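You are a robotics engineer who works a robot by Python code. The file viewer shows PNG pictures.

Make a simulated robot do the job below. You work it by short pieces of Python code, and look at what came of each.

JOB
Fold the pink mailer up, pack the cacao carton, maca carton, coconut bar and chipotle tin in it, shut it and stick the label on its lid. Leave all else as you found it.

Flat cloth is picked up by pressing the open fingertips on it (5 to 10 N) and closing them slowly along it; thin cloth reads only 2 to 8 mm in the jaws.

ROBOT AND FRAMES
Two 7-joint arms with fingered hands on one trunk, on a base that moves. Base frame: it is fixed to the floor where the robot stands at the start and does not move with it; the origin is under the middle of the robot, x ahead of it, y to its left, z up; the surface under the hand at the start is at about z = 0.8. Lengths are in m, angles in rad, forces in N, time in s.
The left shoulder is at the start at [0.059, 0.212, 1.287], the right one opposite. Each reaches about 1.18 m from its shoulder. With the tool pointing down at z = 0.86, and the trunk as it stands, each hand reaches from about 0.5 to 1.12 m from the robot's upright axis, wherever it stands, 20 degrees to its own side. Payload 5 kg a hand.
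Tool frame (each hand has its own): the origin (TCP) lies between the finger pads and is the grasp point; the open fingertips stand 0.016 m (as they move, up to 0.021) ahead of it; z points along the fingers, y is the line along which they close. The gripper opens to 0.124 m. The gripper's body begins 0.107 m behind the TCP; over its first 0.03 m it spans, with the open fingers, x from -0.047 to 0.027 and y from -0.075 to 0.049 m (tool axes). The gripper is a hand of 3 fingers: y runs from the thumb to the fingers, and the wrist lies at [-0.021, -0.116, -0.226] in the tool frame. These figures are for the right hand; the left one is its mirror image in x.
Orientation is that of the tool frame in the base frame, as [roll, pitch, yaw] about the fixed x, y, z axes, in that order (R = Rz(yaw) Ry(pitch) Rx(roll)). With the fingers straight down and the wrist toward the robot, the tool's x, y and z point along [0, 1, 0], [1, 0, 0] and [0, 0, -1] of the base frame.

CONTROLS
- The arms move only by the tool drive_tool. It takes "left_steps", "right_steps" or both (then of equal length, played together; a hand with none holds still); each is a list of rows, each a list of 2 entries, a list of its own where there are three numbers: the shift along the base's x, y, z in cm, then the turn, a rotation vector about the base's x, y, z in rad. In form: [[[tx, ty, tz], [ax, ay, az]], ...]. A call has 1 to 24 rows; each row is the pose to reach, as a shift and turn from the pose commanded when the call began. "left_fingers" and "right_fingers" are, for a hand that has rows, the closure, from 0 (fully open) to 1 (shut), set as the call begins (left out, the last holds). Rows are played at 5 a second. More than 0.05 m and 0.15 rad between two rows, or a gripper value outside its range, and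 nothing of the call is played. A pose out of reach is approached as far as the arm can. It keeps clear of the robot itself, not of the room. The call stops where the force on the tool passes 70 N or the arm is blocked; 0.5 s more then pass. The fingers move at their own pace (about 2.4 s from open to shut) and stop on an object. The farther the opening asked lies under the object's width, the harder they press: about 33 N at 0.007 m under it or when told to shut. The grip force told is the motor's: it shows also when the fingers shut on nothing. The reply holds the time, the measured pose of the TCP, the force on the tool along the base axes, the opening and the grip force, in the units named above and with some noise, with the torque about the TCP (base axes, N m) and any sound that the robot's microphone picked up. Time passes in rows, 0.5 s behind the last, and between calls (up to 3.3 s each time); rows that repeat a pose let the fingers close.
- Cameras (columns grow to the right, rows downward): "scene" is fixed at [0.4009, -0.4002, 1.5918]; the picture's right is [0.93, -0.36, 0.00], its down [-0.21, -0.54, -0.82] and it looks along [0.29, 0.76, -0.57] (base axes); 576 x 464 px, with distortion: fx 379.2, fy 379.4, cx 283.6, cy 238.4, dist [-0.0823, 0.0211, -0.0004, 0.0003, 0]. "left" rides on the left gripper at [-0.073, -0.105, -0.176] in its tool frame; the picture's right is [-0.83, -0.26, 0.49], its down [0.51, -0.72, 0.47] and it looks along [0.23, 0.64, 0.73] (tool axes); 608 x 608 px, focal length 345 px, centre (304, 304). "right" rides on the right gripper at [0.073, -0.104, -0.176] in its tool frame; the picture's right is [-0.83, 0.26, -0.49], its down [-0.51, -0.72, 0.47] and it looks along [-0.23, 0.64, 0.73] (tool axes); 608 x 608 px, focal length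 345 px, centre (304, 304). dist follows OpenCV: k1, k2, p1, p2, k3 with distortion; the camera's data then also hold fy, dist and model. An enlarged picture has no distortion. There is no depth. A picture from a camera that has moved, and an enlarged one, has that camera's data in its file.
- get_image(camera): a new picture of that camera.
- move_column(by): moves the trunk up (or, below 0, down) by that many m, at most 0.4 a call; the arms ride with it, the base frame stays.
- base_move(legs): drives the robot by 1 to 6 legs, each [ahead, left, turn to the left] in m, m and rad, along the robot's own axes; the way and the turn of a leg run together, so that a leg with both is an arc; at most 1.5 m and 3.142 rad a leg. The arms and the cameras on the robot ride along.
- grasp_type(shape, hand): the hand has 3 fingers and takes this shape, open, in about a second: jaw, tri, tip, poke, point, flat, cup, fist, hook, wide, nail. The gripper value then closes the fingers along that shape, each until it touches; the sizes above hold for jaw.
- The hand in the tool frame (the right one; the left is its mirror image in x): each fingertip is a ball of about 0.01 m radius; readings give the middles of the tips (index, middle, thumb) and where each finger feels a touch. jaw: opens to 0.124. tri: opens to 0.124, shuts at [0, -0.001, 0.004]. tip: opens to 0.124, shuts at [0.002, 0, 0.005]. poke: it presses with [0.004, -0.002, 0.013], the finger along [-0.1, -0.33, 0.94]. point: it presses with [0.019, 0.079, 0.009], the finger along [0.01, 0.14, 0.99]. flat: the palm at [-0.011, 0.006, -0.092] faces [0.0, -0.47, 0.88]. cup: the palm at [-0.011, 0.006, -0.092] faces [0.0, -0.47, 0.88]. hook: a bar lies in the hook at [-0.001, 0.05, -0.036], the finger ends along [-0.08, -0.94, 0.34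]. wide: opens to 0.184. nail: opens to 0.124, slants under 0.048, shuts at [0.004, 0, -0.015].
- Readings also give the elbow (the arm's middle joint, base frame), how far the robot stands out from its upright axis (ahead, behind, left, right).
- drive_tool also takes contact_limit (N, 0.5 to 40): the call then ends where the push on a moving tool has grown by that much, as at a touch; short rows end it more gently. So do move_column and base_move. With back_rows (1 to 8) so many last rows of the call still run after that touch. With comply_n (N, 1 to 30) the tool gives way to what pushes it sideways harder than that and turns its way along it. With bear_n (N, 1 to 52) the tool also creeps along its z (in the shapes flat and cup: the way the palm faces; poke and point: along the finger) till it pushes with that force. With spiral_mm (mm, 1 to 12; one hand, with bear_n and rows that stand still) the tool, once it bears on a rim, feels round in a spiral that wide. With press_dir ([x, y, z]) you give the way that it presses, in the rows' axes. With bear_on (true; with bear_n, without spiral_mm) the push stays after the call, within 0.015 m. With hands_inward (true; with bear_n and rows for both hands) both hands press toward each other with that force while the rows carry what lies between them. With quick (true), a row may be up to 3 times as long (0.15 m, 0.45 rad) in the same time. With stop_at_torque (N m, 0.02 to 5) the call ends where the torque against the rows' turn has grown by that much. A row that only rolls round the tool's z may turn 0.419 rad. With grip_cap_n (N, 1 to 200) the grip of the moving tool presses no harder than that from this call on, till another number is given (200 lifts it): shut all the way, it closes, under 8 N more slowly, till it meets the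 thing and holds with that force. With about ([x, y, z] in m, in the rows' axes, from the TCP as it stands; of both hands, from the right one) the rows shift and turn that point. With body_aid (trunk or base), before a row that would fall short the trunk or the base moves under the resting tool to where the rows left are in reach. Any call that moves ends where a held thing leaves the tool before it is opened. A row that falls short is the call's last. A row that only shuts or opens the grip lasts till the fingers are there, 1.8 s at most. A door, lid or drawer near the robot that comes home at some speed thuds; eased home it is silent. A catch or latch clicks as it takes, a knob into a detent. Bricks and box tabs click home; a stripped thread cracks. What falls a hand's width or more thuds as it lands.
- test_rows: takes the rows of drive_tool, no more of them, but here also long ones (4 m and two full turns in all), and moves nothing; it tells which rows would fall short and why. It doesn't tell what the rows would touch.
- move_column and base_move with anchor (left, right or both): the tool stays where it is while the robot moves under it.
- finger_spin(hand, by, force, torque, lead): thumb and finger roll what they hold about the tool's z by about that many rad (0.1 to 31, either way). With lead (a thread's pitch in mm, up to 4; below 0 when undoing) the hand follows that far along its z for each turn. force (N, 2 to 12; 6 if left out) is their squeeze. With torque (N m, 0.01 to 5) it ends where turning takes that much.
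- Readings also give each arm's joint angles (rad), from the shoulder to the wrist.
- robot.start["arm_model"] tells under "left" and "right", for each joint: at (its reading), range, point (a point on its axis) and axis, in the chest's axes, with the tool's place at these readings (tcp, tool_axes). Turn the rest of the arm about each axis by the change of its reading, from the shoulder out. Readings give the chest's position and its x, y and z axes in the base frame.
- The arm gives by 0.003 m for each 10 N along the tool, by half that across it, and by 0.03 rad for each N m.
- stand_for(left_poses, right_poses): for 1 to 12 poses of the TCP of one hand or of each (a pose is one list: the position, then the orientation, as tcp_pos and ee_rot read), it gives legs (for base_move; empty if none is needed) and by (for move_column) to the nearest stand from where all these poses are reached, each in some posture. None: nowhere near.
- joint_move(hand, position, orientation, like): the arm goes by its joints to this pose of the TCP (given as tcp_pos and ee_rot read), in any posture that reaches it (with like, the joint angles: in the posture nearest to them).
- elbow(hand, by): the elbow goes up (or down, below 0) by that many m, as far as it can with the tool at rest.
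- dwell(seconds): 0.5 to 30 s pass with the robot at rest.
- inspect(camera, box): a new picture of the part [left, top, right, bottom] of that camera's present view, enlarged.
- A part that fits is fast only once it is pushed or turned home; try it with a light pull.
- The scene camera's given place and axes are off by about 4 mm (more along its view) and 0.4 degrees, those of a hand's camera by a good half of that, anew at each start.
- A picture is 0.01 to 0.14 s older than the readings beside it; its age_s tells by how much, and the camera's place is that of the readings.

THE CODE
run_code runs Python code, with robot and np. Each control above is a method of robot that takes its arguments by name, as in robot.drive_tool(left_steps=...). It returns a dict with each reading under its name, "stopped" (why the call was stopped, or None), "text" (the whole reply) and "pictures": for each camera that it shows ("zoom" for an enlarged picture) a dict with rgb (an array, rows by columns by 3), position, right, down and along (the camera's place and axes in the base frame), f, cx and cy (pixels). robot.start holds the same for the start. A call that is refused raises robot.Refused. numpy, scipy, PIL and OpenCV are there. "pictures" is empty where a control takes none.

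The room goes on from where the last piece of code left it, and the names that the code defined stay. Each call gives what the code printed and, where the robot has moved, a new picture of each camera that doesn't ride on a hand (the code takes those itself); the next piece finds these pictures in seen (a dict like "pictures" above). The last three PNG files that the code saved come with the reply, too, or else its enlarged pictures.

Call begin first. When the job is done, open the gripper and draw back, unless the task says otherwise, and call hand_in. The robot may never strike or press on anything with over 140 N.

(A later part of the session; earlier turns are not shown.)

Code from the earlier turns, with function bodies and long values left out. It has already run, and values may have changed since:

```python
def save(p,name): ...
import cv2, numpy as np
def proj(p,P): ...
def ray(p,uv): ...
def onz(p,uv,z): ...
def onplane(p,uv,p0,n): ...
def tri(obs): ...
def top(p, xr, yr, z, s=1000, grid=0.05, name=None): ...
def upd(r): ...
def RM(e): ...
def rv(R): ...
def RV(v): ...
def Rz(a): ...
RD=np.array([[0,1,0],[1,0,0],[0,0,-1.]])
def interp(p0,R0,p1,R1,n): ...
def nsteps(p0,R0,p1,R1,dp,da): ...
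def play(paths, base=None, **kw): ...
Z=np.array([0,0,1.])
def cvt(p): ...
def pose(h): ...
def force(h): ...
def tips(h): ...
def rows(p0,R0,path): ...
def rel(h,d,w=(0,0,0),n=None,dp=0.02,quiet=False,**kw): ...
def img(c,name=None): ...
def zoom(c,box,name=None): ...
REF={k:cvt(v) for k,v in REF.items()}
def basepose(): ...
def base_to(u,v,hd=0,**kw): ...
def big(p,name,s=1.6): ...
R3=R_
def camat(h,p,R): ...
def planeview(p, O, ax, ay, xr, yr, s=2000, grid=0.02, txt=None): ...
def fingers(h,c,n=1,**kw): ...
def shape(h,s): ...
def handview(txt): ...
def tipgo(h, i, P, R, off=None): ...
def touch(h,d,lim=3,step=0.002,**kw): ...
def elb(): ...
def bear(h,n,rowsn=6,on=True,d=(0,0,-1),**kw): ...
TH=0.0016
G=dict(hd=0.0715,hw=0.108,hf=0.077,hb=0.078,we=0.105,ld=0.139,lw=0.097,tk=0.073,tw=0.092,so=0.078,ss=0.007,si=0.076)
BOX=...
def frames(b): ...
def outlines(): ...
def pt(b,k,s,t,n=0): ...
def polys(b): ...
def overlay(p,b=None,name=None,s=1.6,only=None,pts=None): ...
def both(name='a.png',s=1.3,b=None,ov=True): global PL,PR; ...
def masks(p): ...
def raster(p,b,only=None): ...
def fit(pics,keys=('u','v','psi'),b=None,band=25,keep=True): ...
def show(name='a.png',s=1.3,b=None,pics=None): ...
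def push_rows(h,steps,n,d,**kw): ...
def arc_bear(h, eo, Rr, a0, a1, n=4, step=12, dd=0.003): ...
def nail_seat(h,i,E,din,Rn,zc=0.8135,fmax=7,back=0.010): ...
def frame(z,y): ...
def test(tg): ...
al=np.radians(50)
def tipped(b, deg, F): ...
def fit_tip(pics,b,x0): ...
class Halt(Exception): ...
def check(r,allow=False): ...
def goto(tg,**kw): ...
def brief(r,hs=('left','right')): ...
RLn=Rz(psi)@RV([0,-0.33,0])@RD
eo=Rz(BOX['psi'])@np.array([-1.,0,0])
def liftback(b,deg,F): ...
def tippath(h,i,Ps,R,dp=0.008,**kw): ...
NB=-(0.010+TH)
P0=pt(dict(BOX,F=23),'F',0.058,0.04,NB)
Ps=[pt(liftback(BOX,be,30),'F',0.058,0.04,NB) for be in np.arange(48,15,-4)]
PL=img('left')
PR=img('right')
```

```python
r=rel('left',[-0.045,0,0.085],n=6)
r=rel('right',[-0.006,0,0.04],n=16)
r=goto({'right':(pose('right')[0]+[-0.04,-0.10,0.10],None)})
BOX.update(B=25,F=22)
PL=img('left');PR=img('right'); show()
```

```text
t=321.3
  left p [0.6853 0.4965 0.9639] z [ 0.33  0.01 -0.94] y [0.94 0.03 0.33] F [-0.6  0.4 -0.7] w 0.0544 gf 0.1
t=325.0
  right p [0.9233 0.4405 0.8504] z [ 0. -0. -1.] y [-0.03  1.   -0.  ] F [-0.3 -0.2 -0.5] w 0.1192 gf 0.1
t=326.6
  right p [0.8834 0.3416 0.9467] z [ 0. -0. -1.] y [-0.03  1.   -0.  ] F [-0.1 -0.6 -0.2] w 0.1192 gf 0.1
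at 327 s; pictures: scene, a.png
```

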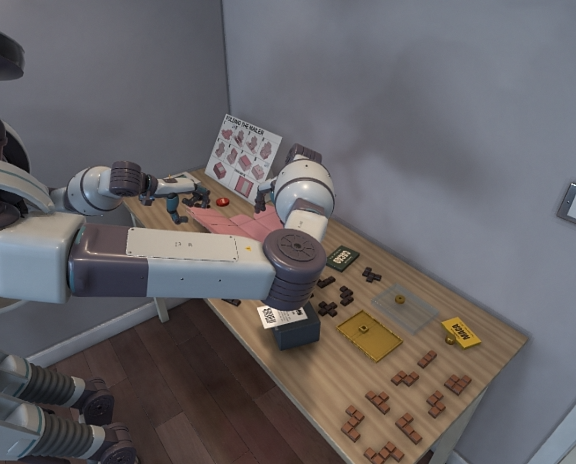

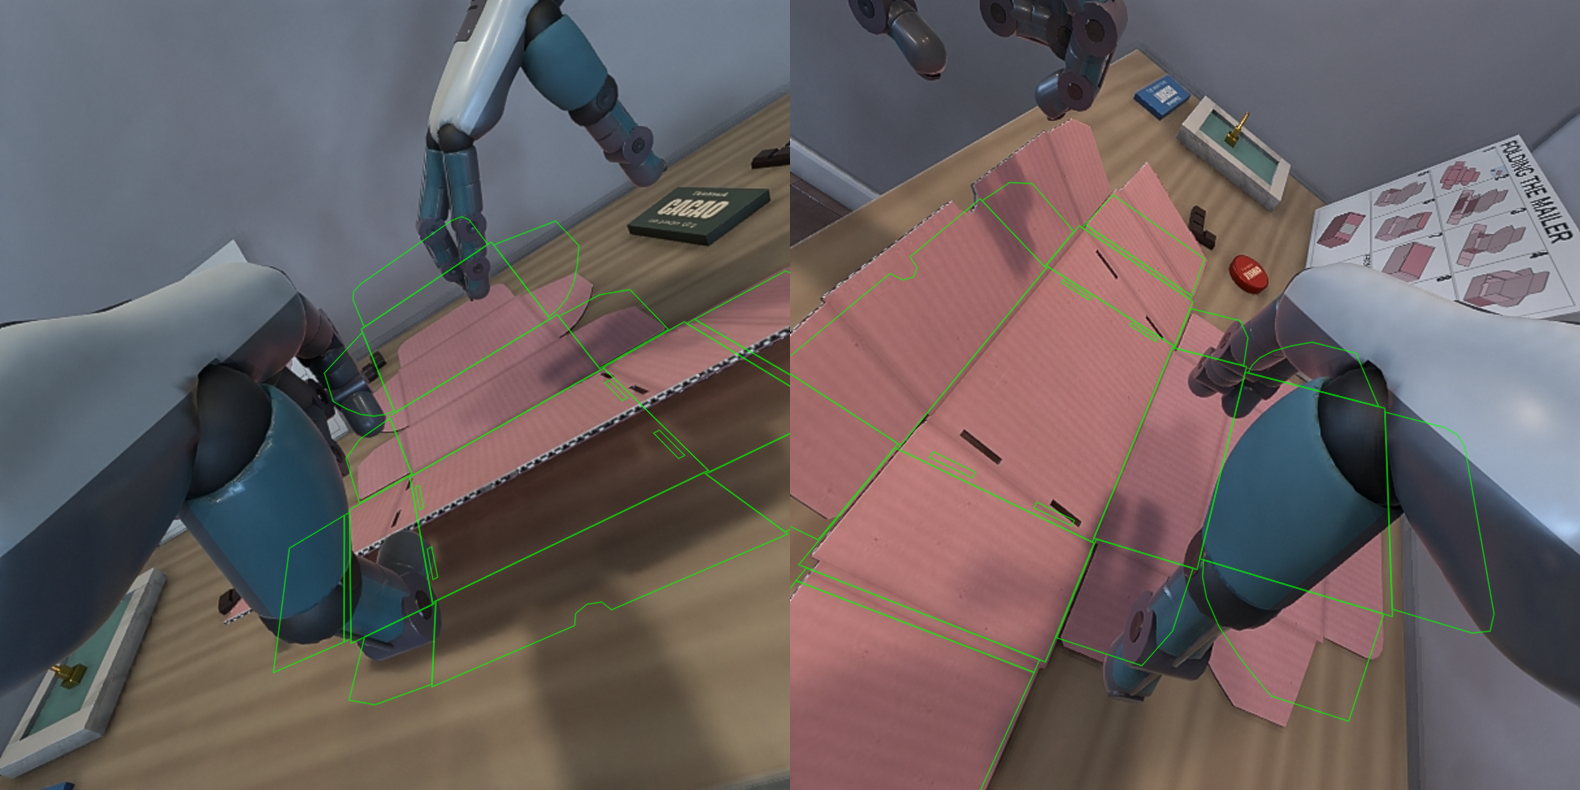

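```python
psi=BOX['psi']; RLh=Rz(-np.pi/2+psi)@RD
RB=Rz(psi)@frame([0,np.sin(al),-np.cos(al)],[1,0,0])
r=goto({'right':([0.90,0.19,0.96],RB)})
r=goto({'left':([0.77,0.50,0.98],RLh)}); shape('left','jaw'); fingers('left',0,3)
r=goto({'left':([0.812,0.468,0.875],RLh)}); elb()
r=rel('left',[-0.006,0,-0.05],n=22,contact_limit=6)
r=touch('left',[0,0,-0.015],lim=5); r=bear('left',16); print(tips('left'))
PL=img('left');PR=img('right'); fit([PL,PR],keys=('u','v','psi','F','B','Lid')); show()
```

```text
t=330.1
  right p [0.8977 0.1899 0.9612] z [-0.03  0.77 -0.64] y [ 1.    0.04 -0.  ] F [ 0.3  0.3 -0.1] w 0.1192 gf 0.1
t=334.1
  left p [0.7694 0.5005 0.9822] z [-0.  0. -1.] y [ 0.03 -1.   -0.  ] F [1.1 0.3 0.1] w 0.0544 gf 0.1
t=337.2
  left p [0.8125 0.4678 0.8739] z [ 0.  0. -1.] y [ 0.04 -1.   -0.  ] F [ 0.4 -0.  -1.1] w 0.1207 gf 0.0
elbows [0.466 0.831 1.042] [ 0.445 -0.271  1.15 ]
t=342.1
  left p [0.8065 0.4667 0.8235] z [ 0.  0. -1.] y [ 0.04 -1.   -0.  ] F [-0.3 -0.2  0.1] w 0.1207 gf 0.1
t=343.8 STOPPED: stopped in row 6 (left hand): the force on the tool changed by as much as w
  left p [0.807  0.4672 0.8194] z [ 0.01 -0.   -1.  ] y [ 0.04 -1.    0.  ] F [-0.   0.3  2.2] w 0.1184 gf 0.1
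  + left_touch: [None, [0.0093, 0.0754, 0.0155], None]
t=345.5
  left p [0.8078 0.4664 0.8174] z [ 0.01 -0.02 -1.  ] y [ 0.04 -1.    0.02] F [-2.2  3.1 15.5] w 0.1222 gf 0.1
  + left_mean force: [-1.26, 2.27, 12.44]
  + left_touch: [None, [0.0099, 0.0741, 0.015], [-0.0002, -0.0731, 0.0121]]
[[0.802  0.3964 0.815 ]
 [0.8262 0.3956 0.8149]
 [0.805  0.5389 0.814 ]]
fit {'u': 0.8086, 'v': 0.4573, 'psi': 0.0317, 'F': 21.1131, 'B': 25.1867, 'Lid': 1.5817}
at 346 s; pictures: scene, a.png
```

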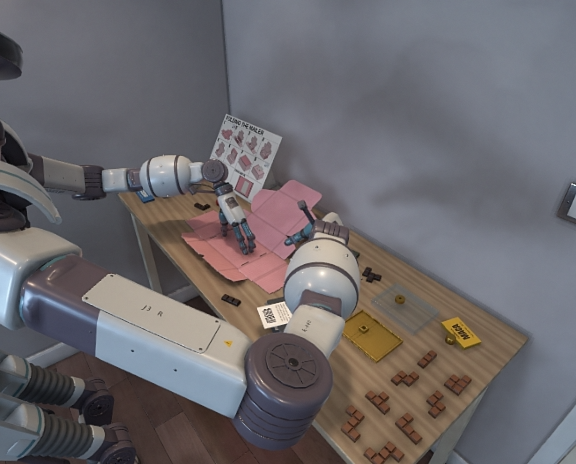

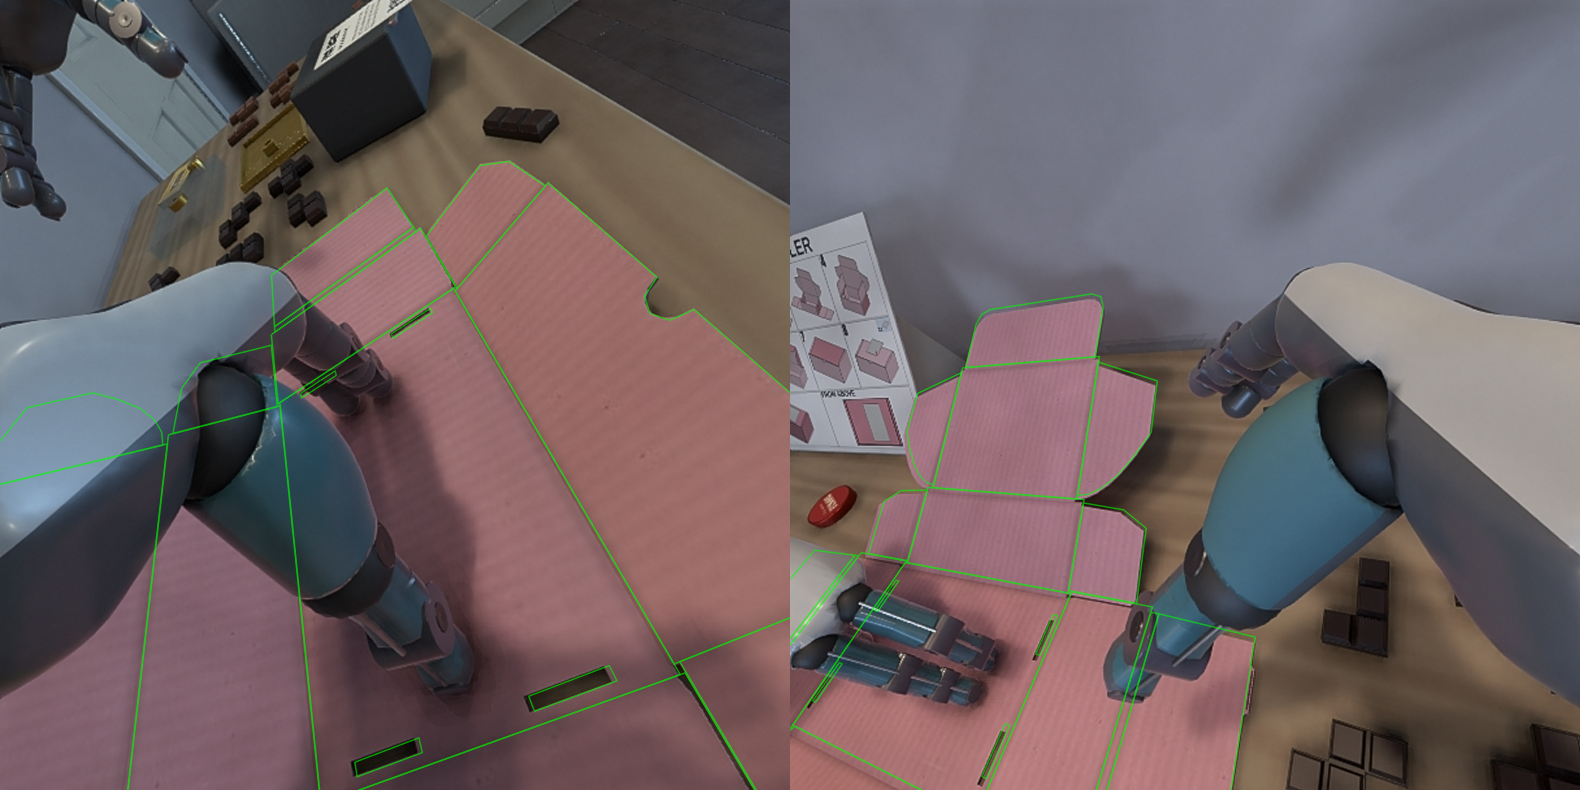

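```python
BOX['Lid']=0
X,e=tri([(REF['R0'],(97,202)),(R3,(354,482))]); print('label corner',X,e)
def lidpush(B,Lid,t=0.015,s=0.085,gap=0.0,gam=20,alpha=None):
    b=dict(BOX,B=B,Lid=Lid); o,e,hh,n=frames(b)['Lid']
    a=np.radians(alpha if alpha is not None else np.interp(B+Lid,[25,123],[85,55])); g=np.radians(gam)
    z0=np.sin(a)*hh-np.cos(a)*e
    R=frame(z0*np.cos(g)+n*np.sin(g),-n*np.cos(g)+z0*np.sin(g))
    P=o+e*s-hh*(G['lw']+t)+n*(NB-gap)
    return tipgo('right',0,P,R,off=(-0.003,0.0715,0.0045)),R
def wrist(h,p,R): return p+R@np.array([-0.021 if h=='right' else 0.021,-0.116,-0.226])
W=[lidpush(25,0,t=0.10,gap=0.012),lidpush(25,0,gap=0.012),lidpush(45,10),lidpush(75,10),lidpush(113,10)]
for p,R in W: print(p,wrist('right',p,R))
test({'right':W})
p,R=W[0]
r=goto({'right':(p+[0,0,0.06],R)}); elb(); print(tips('right'))
PL=img('left');PR=img('right'); show()
```

```text
label corner [0.7593 0.0636 0.8747] [4.892010226545433, 3.589892347799132]
[1.0221 0.2386 0.9114] [ 1.0177 -0.0146  0.9406]
[1.0194 0.3236 0.9114] [1.015  0.0704 0.9406]
[0.9498 0.3226 0.966 ] [0.9555 0.0731 1.0181]
[0.8595 0.3217 0.9809] [0.8425 0.0813 1.0641]
[0.752  0.3216 0.9316] [0.663  0.1002 1.0212]
every row is in reach
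right fingertips at the last pose, as now bent (base frame): [[0.674, 0.574, 0.959], [0.69, 0.565, 0.941], [0.571, 0.489, 0.904]]
t=348.4
  right p [1.0229 0.2391 0.9728] z [-0.25  0.93  0.28] y [ 0.36  0.35 -0.86] F [-0.5  0.1 -0.1] w 0.1192 gf 0.0
elbows [0.449 0.829 1.018] [ 0.586 -0.063  1.098]
[[1.0553 0.2694 0.9169]
 [1.0332 0.2671 0.9056]
 [0.9967 0.2152 1.0357]]
at 349 s; pictures: scene, a.png
```

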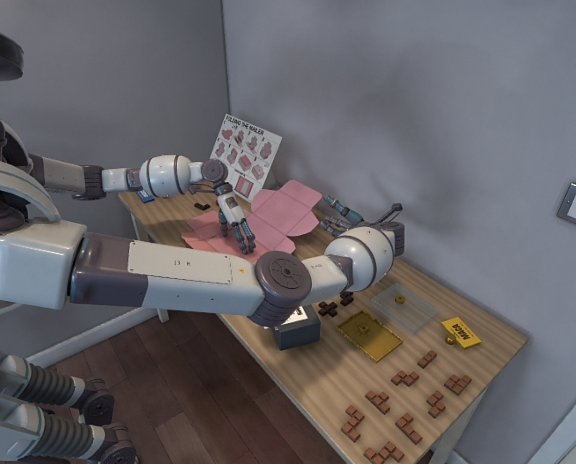

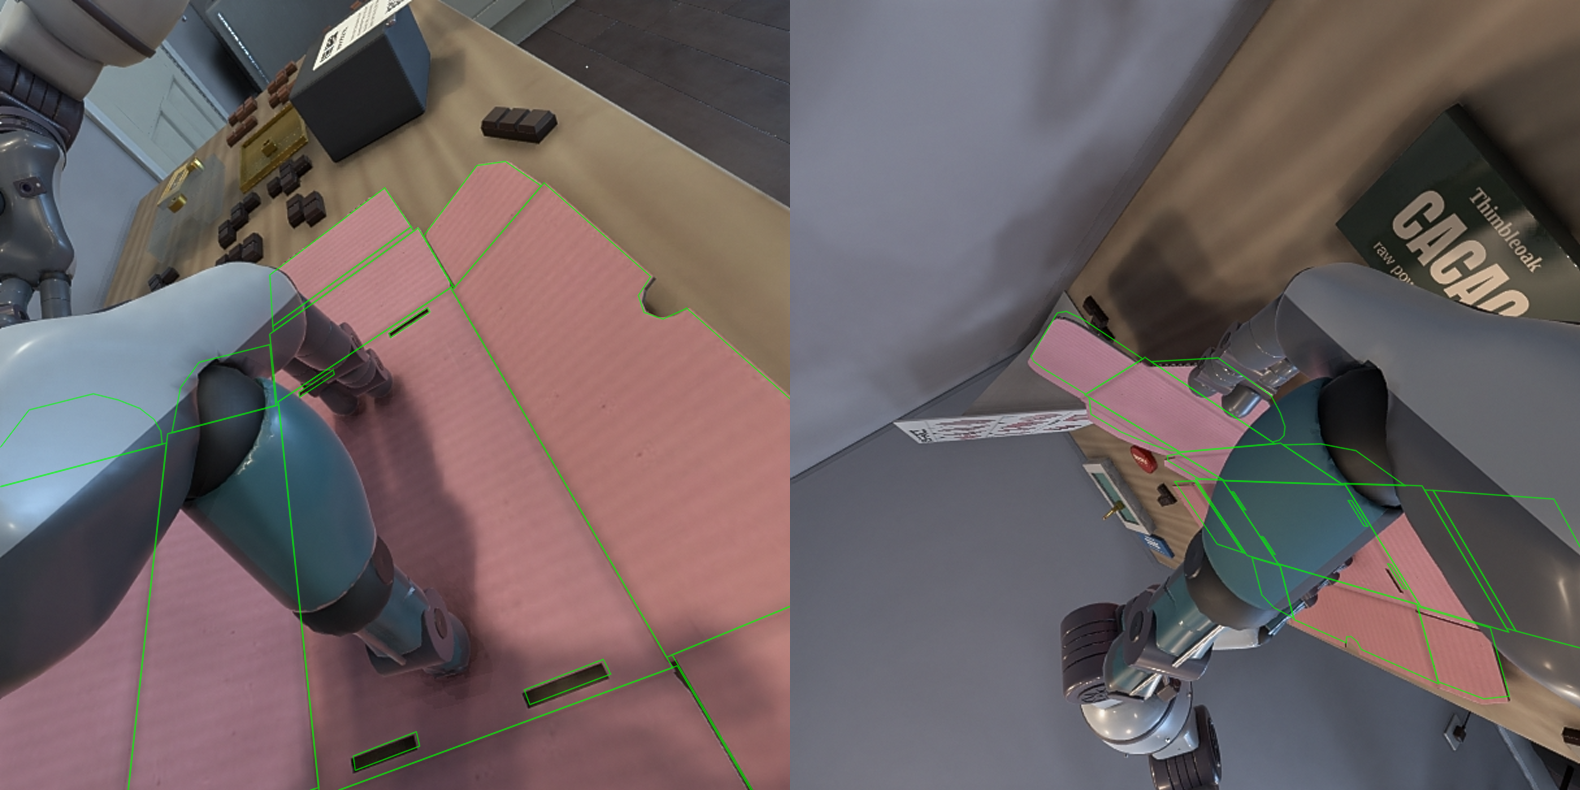

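```python
def posepath(h,W,dp=0.010,da=0.08,**kw):
    p0,R0=pose(h); path=[]
    for p1,R1 in W:
        p1=np.array(p1,float); path+=interp(p0,R0,p1,R1,nsteps(p0,R0,p1,R1,dp,da)); p0,R0=p1,R1
    r=play({h:path},**kw); brief(r,(h,)); check(r,allow='contact_limit' in kw); return r
r=posepath('right',[lidpush(25,0,t=0.09,s=0.095,gap=0.006)],dp=0.012); print(tips('right'))
r=posepath('right',[lidpush(25,0,t=0.012,s=0.095,gap=0.005)],dp=0.008); print(tips('right'))
r=posepath('right',[lidpush(B,np.interp(B,[25,45],[0,10]),t=0.012,s=0.092) for B in np.arange(25,76,5)],dp=0.012)
PL=img('left');PR=img('right'); show(b=dict(BOX,B=75,Lid=10))
```

```text
t=353.3
  right p [1.0293 0.2488 0.9188] z [-0.25  0.93  0.28] y [ 0.36  0.35 -0.86] F [-0.2  0.7 -0.2] w 0.1192 gf 0.1
[[1.0619 0.2791 0.8629]
 [1.0398 0.2768 0.8517]
 [1.003  0.2251 0.9817]]
t=355.9
  right p [1.0252 0.3267 0.9219] z [-0.25  0.93  0.28] y [ 0.36  0.35 -0.86] F [-0.1  0.9  0. ] w 0.1192 gf 0.1
[[1.0578 0.357  0.866 ]
 [1.0357 0.3547 0.8548]
 [0.9989 0.303  0.9848]]
t=361.4
  right p [0.8606 0.3236 0.9883] z [-0.4   0.85 -0.34] y [ 0.92  0.34 -0.22] F [0.7 0.8 0.1] w 0.1161 gf 0.2
  + right_touch: [[0.0077, 0.0522, 0.0099], None, None]
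at 362 s; pictures: scene, a.png
```

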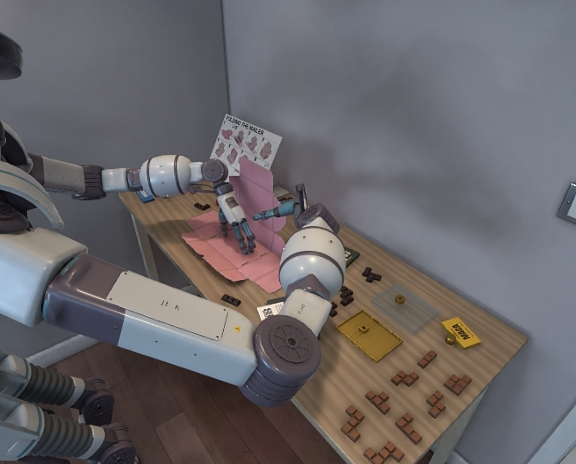

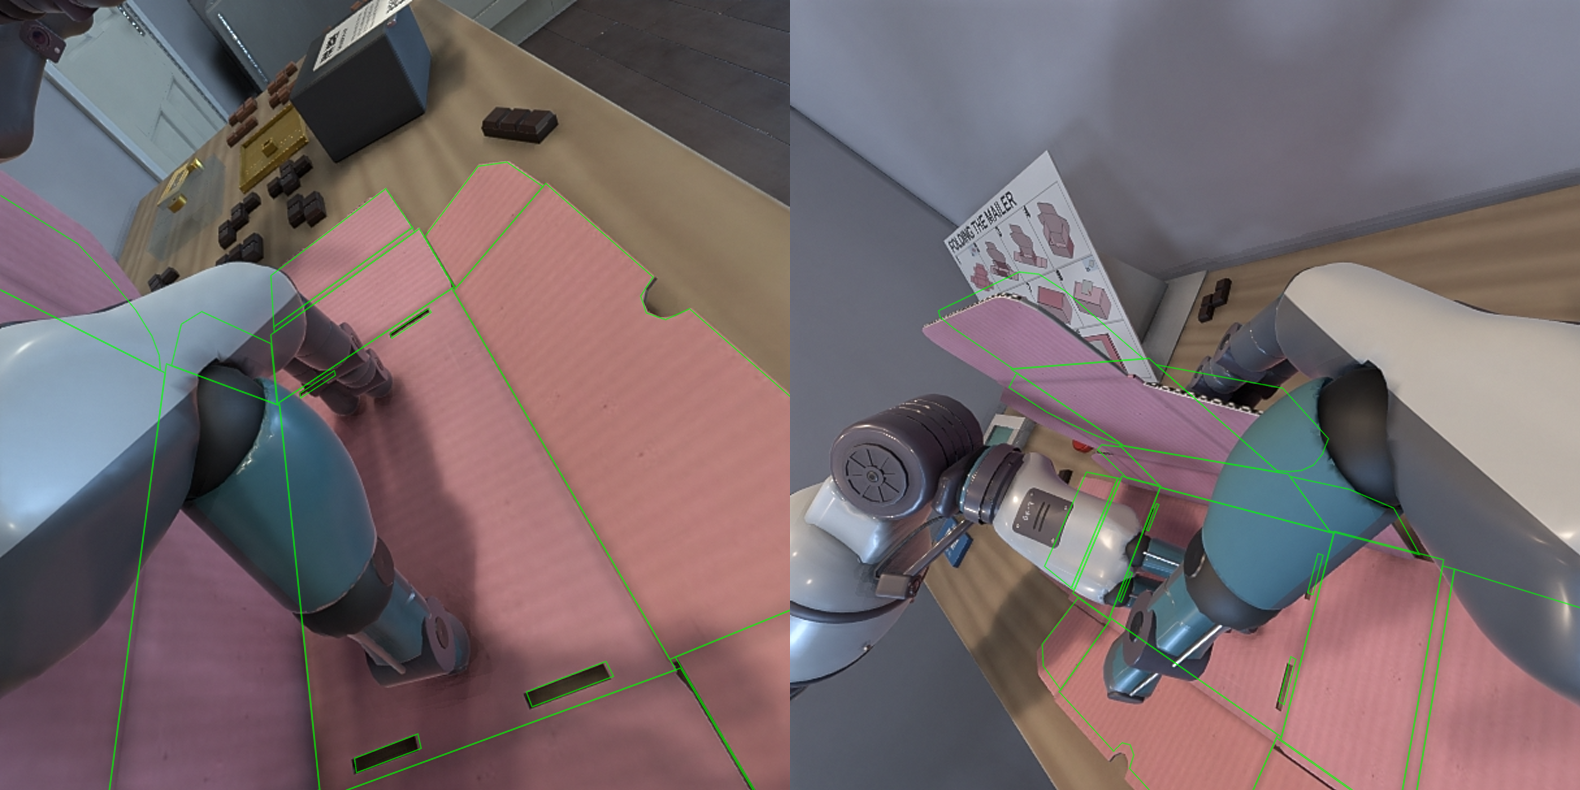

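```python
r=posepath('right',[lidpush(B,np.interp(B,[52,75],[0,10]),t=0.012,s=0.092,gap=0.003) for B in (68,60,50)],dp=0.015)
r=rel('left',[0,0,0.03],quiet=True)
RLt=Rz(BOX['psi'])@RV([0,-0.24,0])@Rz(-np.pi/2)@RD
P=pt(BOX,'base',-0.036,0.055); print(P)
r=goto({'left':(tipgo('left',0,P+[0,0,0.04],RLt),RLt)}); print(tips('left')); elb()
r=goto({'left':(tipgo('left',0,P+[0,0,0.02],RLt),RLt)})
r=touch('left',[0,0,-0.015],lim=5); r=bear('left',14); print(tips('left'))
BOX['B']=55
PL=img('left');PR=img('right'); fit([PL,PR],keys=('u','v','psi','B','Lid'),keep=False); show()
```

```text
t=366.7
  right p [0.9608 0.3261 0.9721] z [-0.43  0.9   0.07] y [ 0.66  0.36 -0.66] F [ 0.3 -0.5 -0.4] w 0.1180 gf 0.1
[0.7709 0.5111 0.8021]
t=369.2
  left p [0.775  0.5793 0.8474] z [ 0.24  0.01 -0.97] y [ 0.03 -1.    0.  ] F [ 0.3 -0.3  0. ] w 0.1230 gf 0.1
[[0.7698 0.5094 0.8416]
 [0.7943 0.508  0.8465]
 [0.7723 0.6512 0.8457]]
elbows [0.36  0.917 1.064] [ 0.563 -0.092  1.074]
t=370.0
  left p [0.7781 0.5815 0.828 ] z [ 0.23  0.01 -0.97] y [ 0.03 -1.   -0.  ] F [ 0.  -0.3  0.4] w 0.1230 gf 0.0
t=372.3 STOPPED: stopped in row 8 (left hand): the force on the tool changed by as much as w
  left p [0.7766 0.581  0.8165] z [ 0.23 -0.   -0.97] y [ 0.03 -1.    0.01] F [0.6 1.  1.6] w 0.1232 gf 0.0
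  + left_touch: [[-0.0101, 0.07, 0.0115], None, None]
t=373.8
  left p [0.7771 0.5808 0.8146] z [ 0.24 -0.   -0.97] y [ 0.03 -1.    0.01] F [-0.1  2.  14.5] w 0.1231 gf 0.1
  + left_mean force: [-0.83, 0.7, 11.12]
  + left_touch: [[-0.01, 0.0694, 0.0117], [0.0106, 0.0743, 0.0161], [-0.0017, -0.0721, 0.011]]
[[0.7726 0.5103 0.8094]
 [0.7965 0.5095 0.8145]
 [0.775  0.6542 0.8117]]
fit {'u': 0.8073, 'v': 0.4579, 'psi': 0.0247, 'B': 52.9325, 'Lid': -3.3308}
at 374 s; pictures: scene, a.png
```

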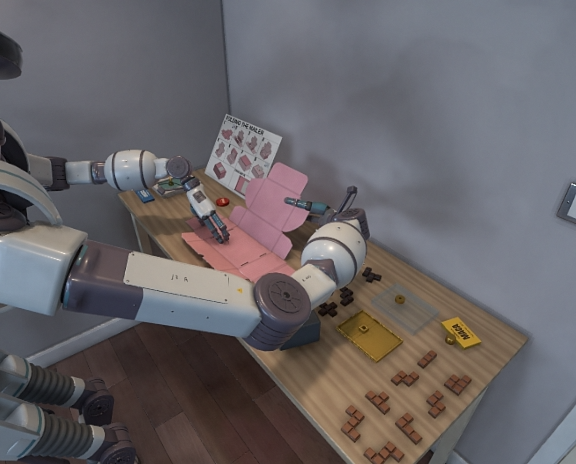

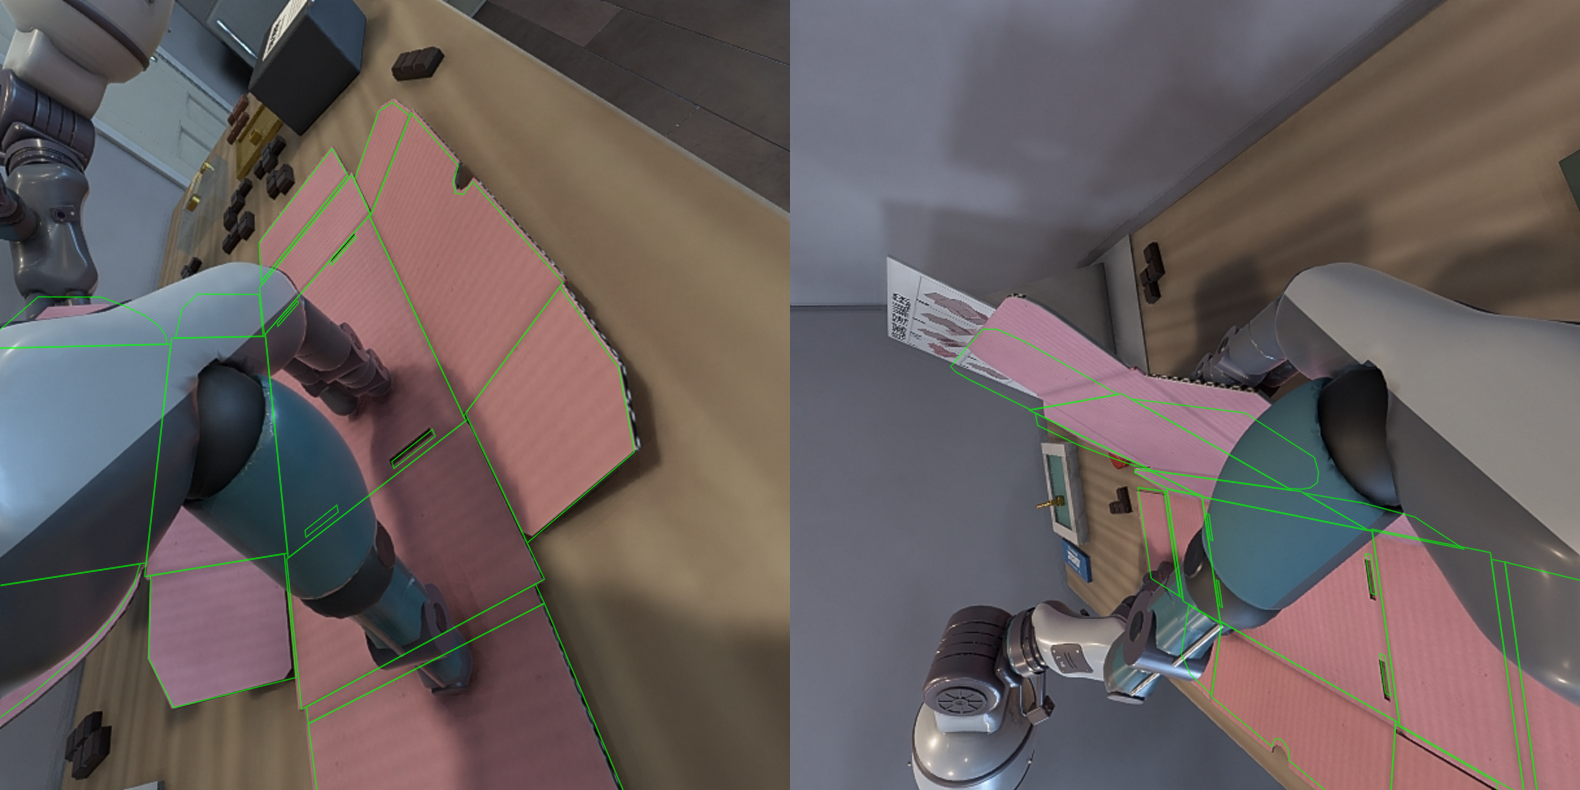

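```python
BOX['psi']=0.03
def overbend_back(Bmax,B0=55):
    r=posepath('right',[lidpush(B,np.interp(B,[B0,B0+20],[0,10]),t=0.012,s=0.092) for B in list(np.arange(B0,Bmax,5))+[Bmax]],dp=0.012)
    global PL,PR
    PL=img('left');PR=img('right'); show('b.png',b=dict(BOX,B=Bmax,Lid=10))
    r=posepath('right',[lidpush(B,np.interp(B,[Bmax-22,Bmax],[0,10]),t=0.012,s=0.092,gap=0.003) for B in np.arange(Bmax-6,Bmax-31,-6)],dp=0.015)
overbend_back(108)
BOX['B']=86
PL=img('left');PR=img('right'); fit([PL,PR],keys=('B','Lid')); show()
```

```text
t=380.2
  right p [0.7622 0.3244 0.9499] z [-0.08  0.79 -0.61] y [0.91 0.31 0.28] F [ 0.4 -0.4 -0.2] w 0.1210 gf 0.1
  + right_touch: [[0.0076, 0.0552, 0.0085], None, None]
t=385.0
  right p [0.8694 0.3239 0.9926] z [-0.43  0.86 -0.26] y [ 0.88  0.35 -0.32] F [-0.7  0.   0.4] w 0.1224 gf 0.1
fit {'B': 82.2693, 'Lid': -1.7566}
at 386 s; pictures: scene, b.png, a.png
```

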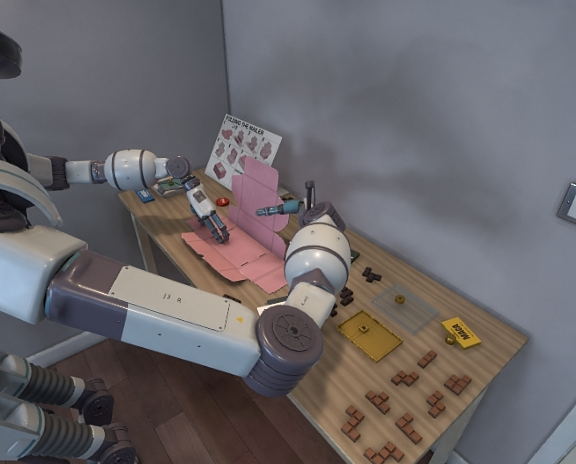

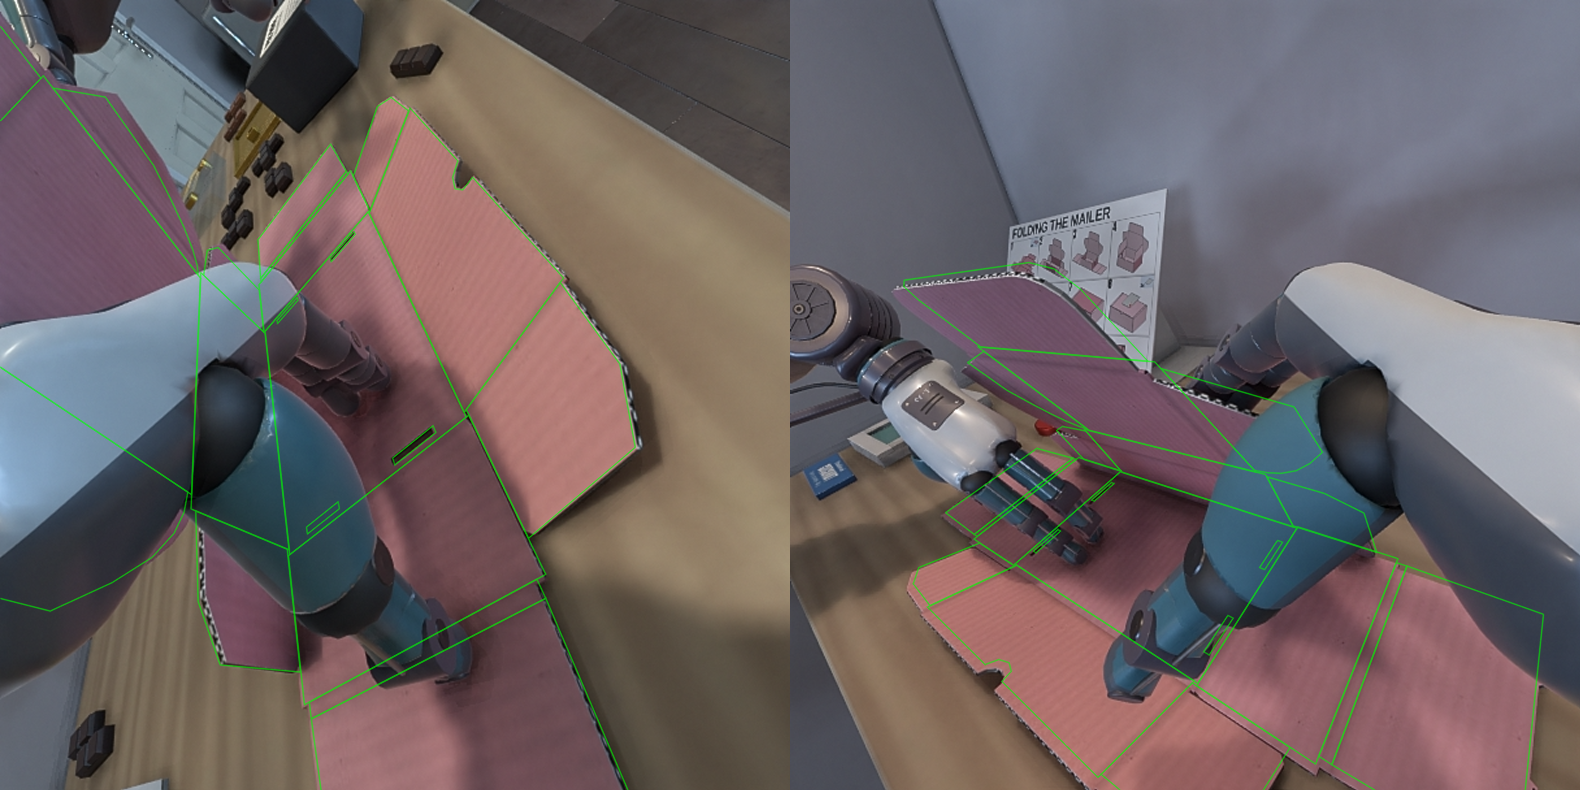

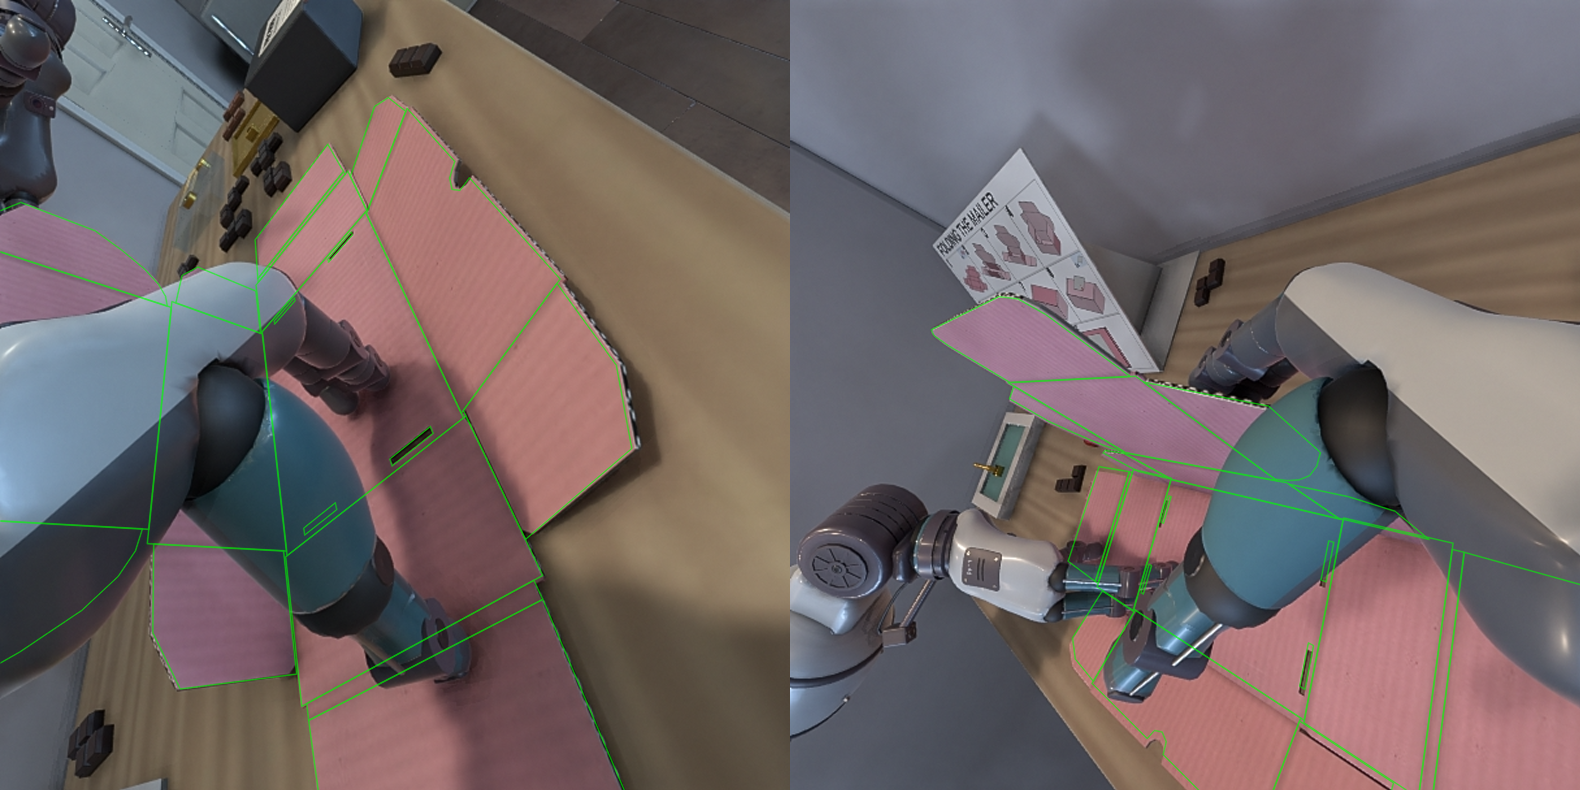

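```python
overbend_back(115,B0=83)
BOX['B']=89
PL=img('left');PR=img('right'); fit([PL,PR],keys=('B','Lid')); show()
```

```text
t=391.4
  right p [0.7452 0.3245 0.9334] z [ 0.01  0.77 -0.64] y [0.87 0.31 0.38] F [1.3 0.3 1.1] w 0.1210 gf 0.1
  + right_touch: [[0.0089, 0.0553, 0.0084], None, None]
t=396.1
  right p [0.8477 0.3237 0.9901] z [-0.4   0.85 -0.34] y [ 0.91  0.34 -0.22] F [-0.4  0.3  1.3] w 0.1225 gf 0.2
fit {'B': 90.6284, 'Lid': 2.1458}
at 397 s; pictures: scene, b.png, a.png
```

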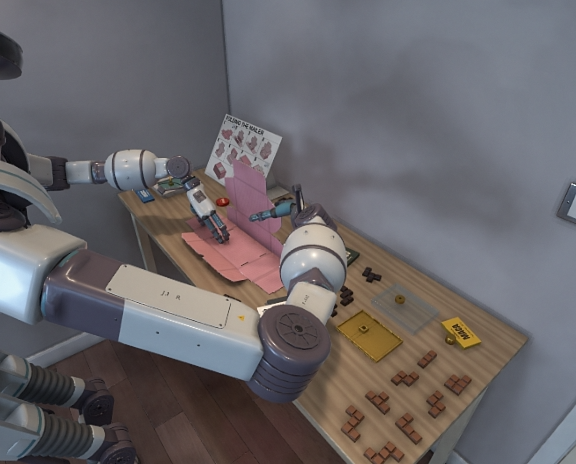

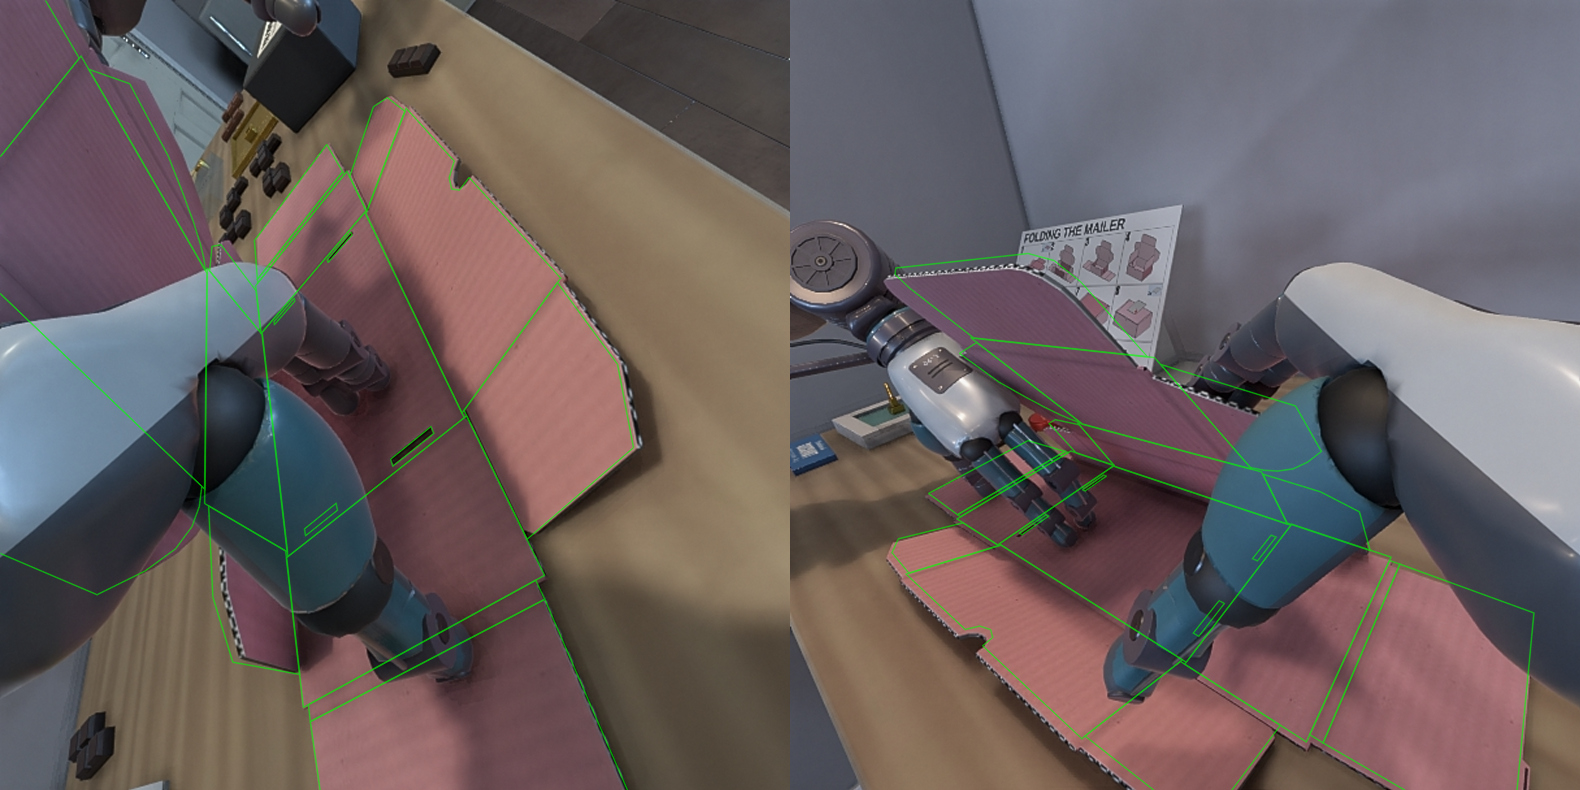

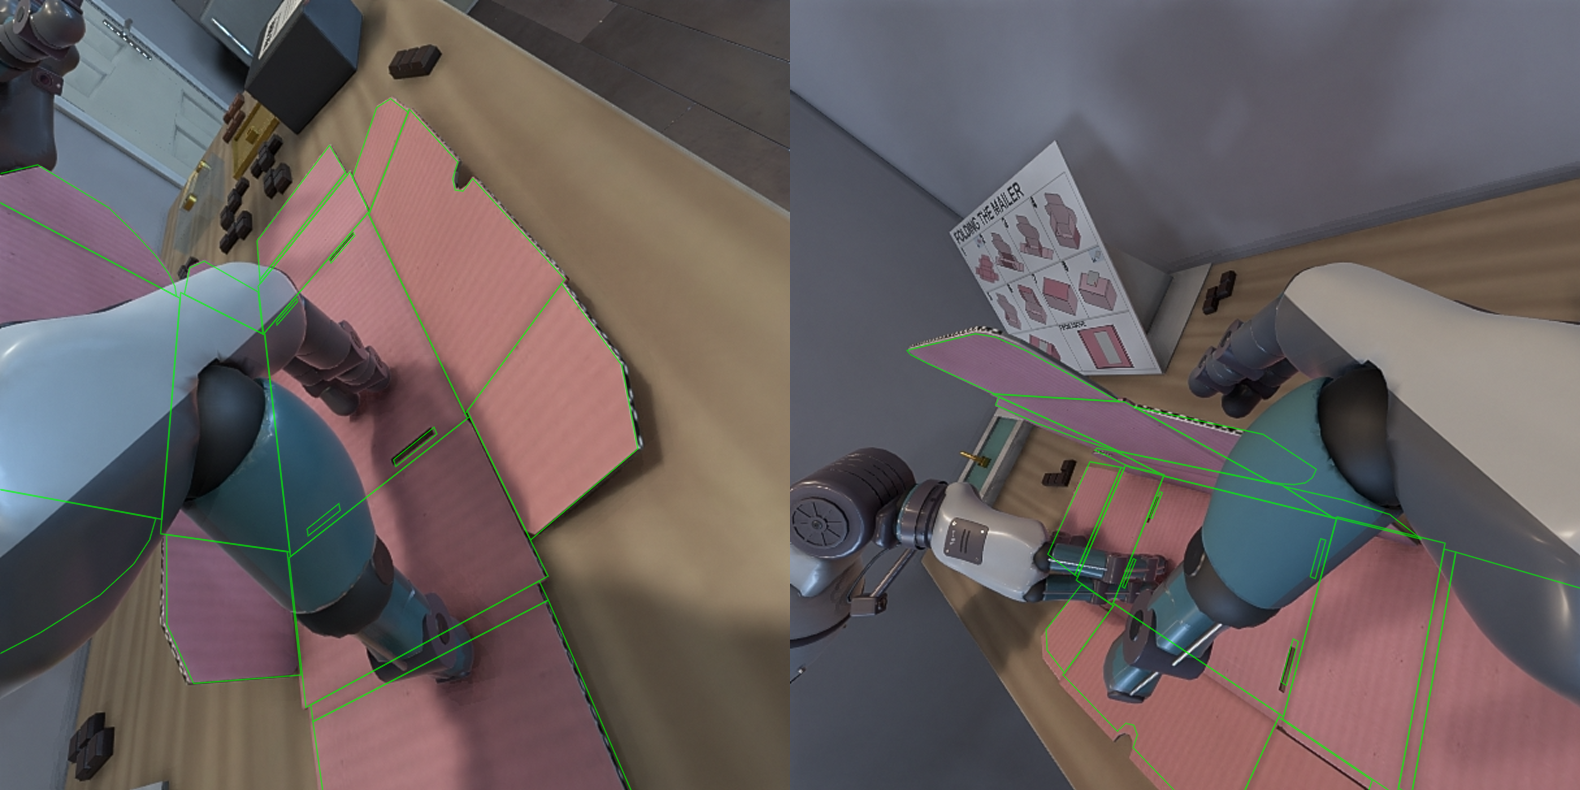

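```python
r=rel('right',[0,-0.10,0.01])
psi=BOX['psi']; RRn=Rz(psi)@RV([0,-0.33,0])@RD
r=goto({'right':([0.70,0.25,0.98],RRn)}); shape('right','nail'); fingers('right',0.56,5); elb()
r=rel('left',[0,0,0.025],quiet=True)
P=pt(BOX,'base',0.022,0.02)
r=goto({'left':(tipgo('left',0,P+[0,0,0.03],RLt),RLt)})
r=goto({'left':(tipgo('left',0,P+[0,0,0.018],RLt),RLt)},quiet=True)
r=touch('left',[0,0,-0.015],lim=5); r=bear('left',16); print(tips('left'))
r=goto({'right':(tipgo('right',2,[0.64,0.40,0.88],RRn),RRn)})
PL=img('left');PR=img('right'); fit([PL,PR],keys=('u','v','psi','F','B','Lid')); show()
```

```text
t=400.6
  right p [0.8487 0.2259 0.9994] z [-0.4   0.85 -0.34] y [ 0.91  0.34 -0.22] F [ 1.  -0.3  0.5] w 0.1225 gf 0.1
t=403.7
  right p [0.7002 0.249  0.9794] z [ 0.33  0.01 -0.94] y [0.94 0.03 0.33] F [ 0.8 -0.  -0.3] w 0.1225 gf 0.1
elbows [0.354 0.912 1.055] [ 0.512 -0.219  1.174]
t=411.1
  left p [0.8363 0.5439 0.8393] z [ 0.24  0.01 -0.97] y [ 0.03 -1.   -0.  ] F [-0.2 -0.   0.7] w 0.1212 gf 0.0
t=414.0 STOPPED: stopped in row 8 (left hand): the force on the tool changed by as much as w
  left p [0.8361 0.5444 0.8162] z [ 0.24  0.   -0.97] y [ 0.03 -1.    0.01] F [0.2 0.  0.4] w 0.1174 gf 0.1
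  + left_touch: [[-0.0104, 0.0741, 0.0111], None, None]
t=415.9
  left p [0.8355 0.5421 0.8153] z [ 0.24 -0.02 -0.97] y [ 0.03 -1.    0.03] F [ 0.4 -0.8 16.8] w 0.1164 gf 0.0
  + left_mean force: [-0.4, 0.71, 13.48]
  + left_touch: [[-0.0115, 0.0755, 0.0119], None, [-0.0021, -0.075, 0.0101]]
[[0.8306 0.4738 0.8108]
 [0.8539 0.4703 0.8165]
 [0.8333 0.6166 0.8126]]
t=417.8
  right p [0.6794 0.3987 0.8821] z [ 0.33  0.01 -0.94] y [0.94 0.03 0.33] F [-0.7 -0.7 -0.2] w 0.0543 gf 0.0
fit {'u': 0.806, 'v': 0.456, 'psi': 0.0249, 'F': 18.5914, 'B': 87.3679, 'Lid': 10.5478}
at 419 s; pictures: scene, a.png
```

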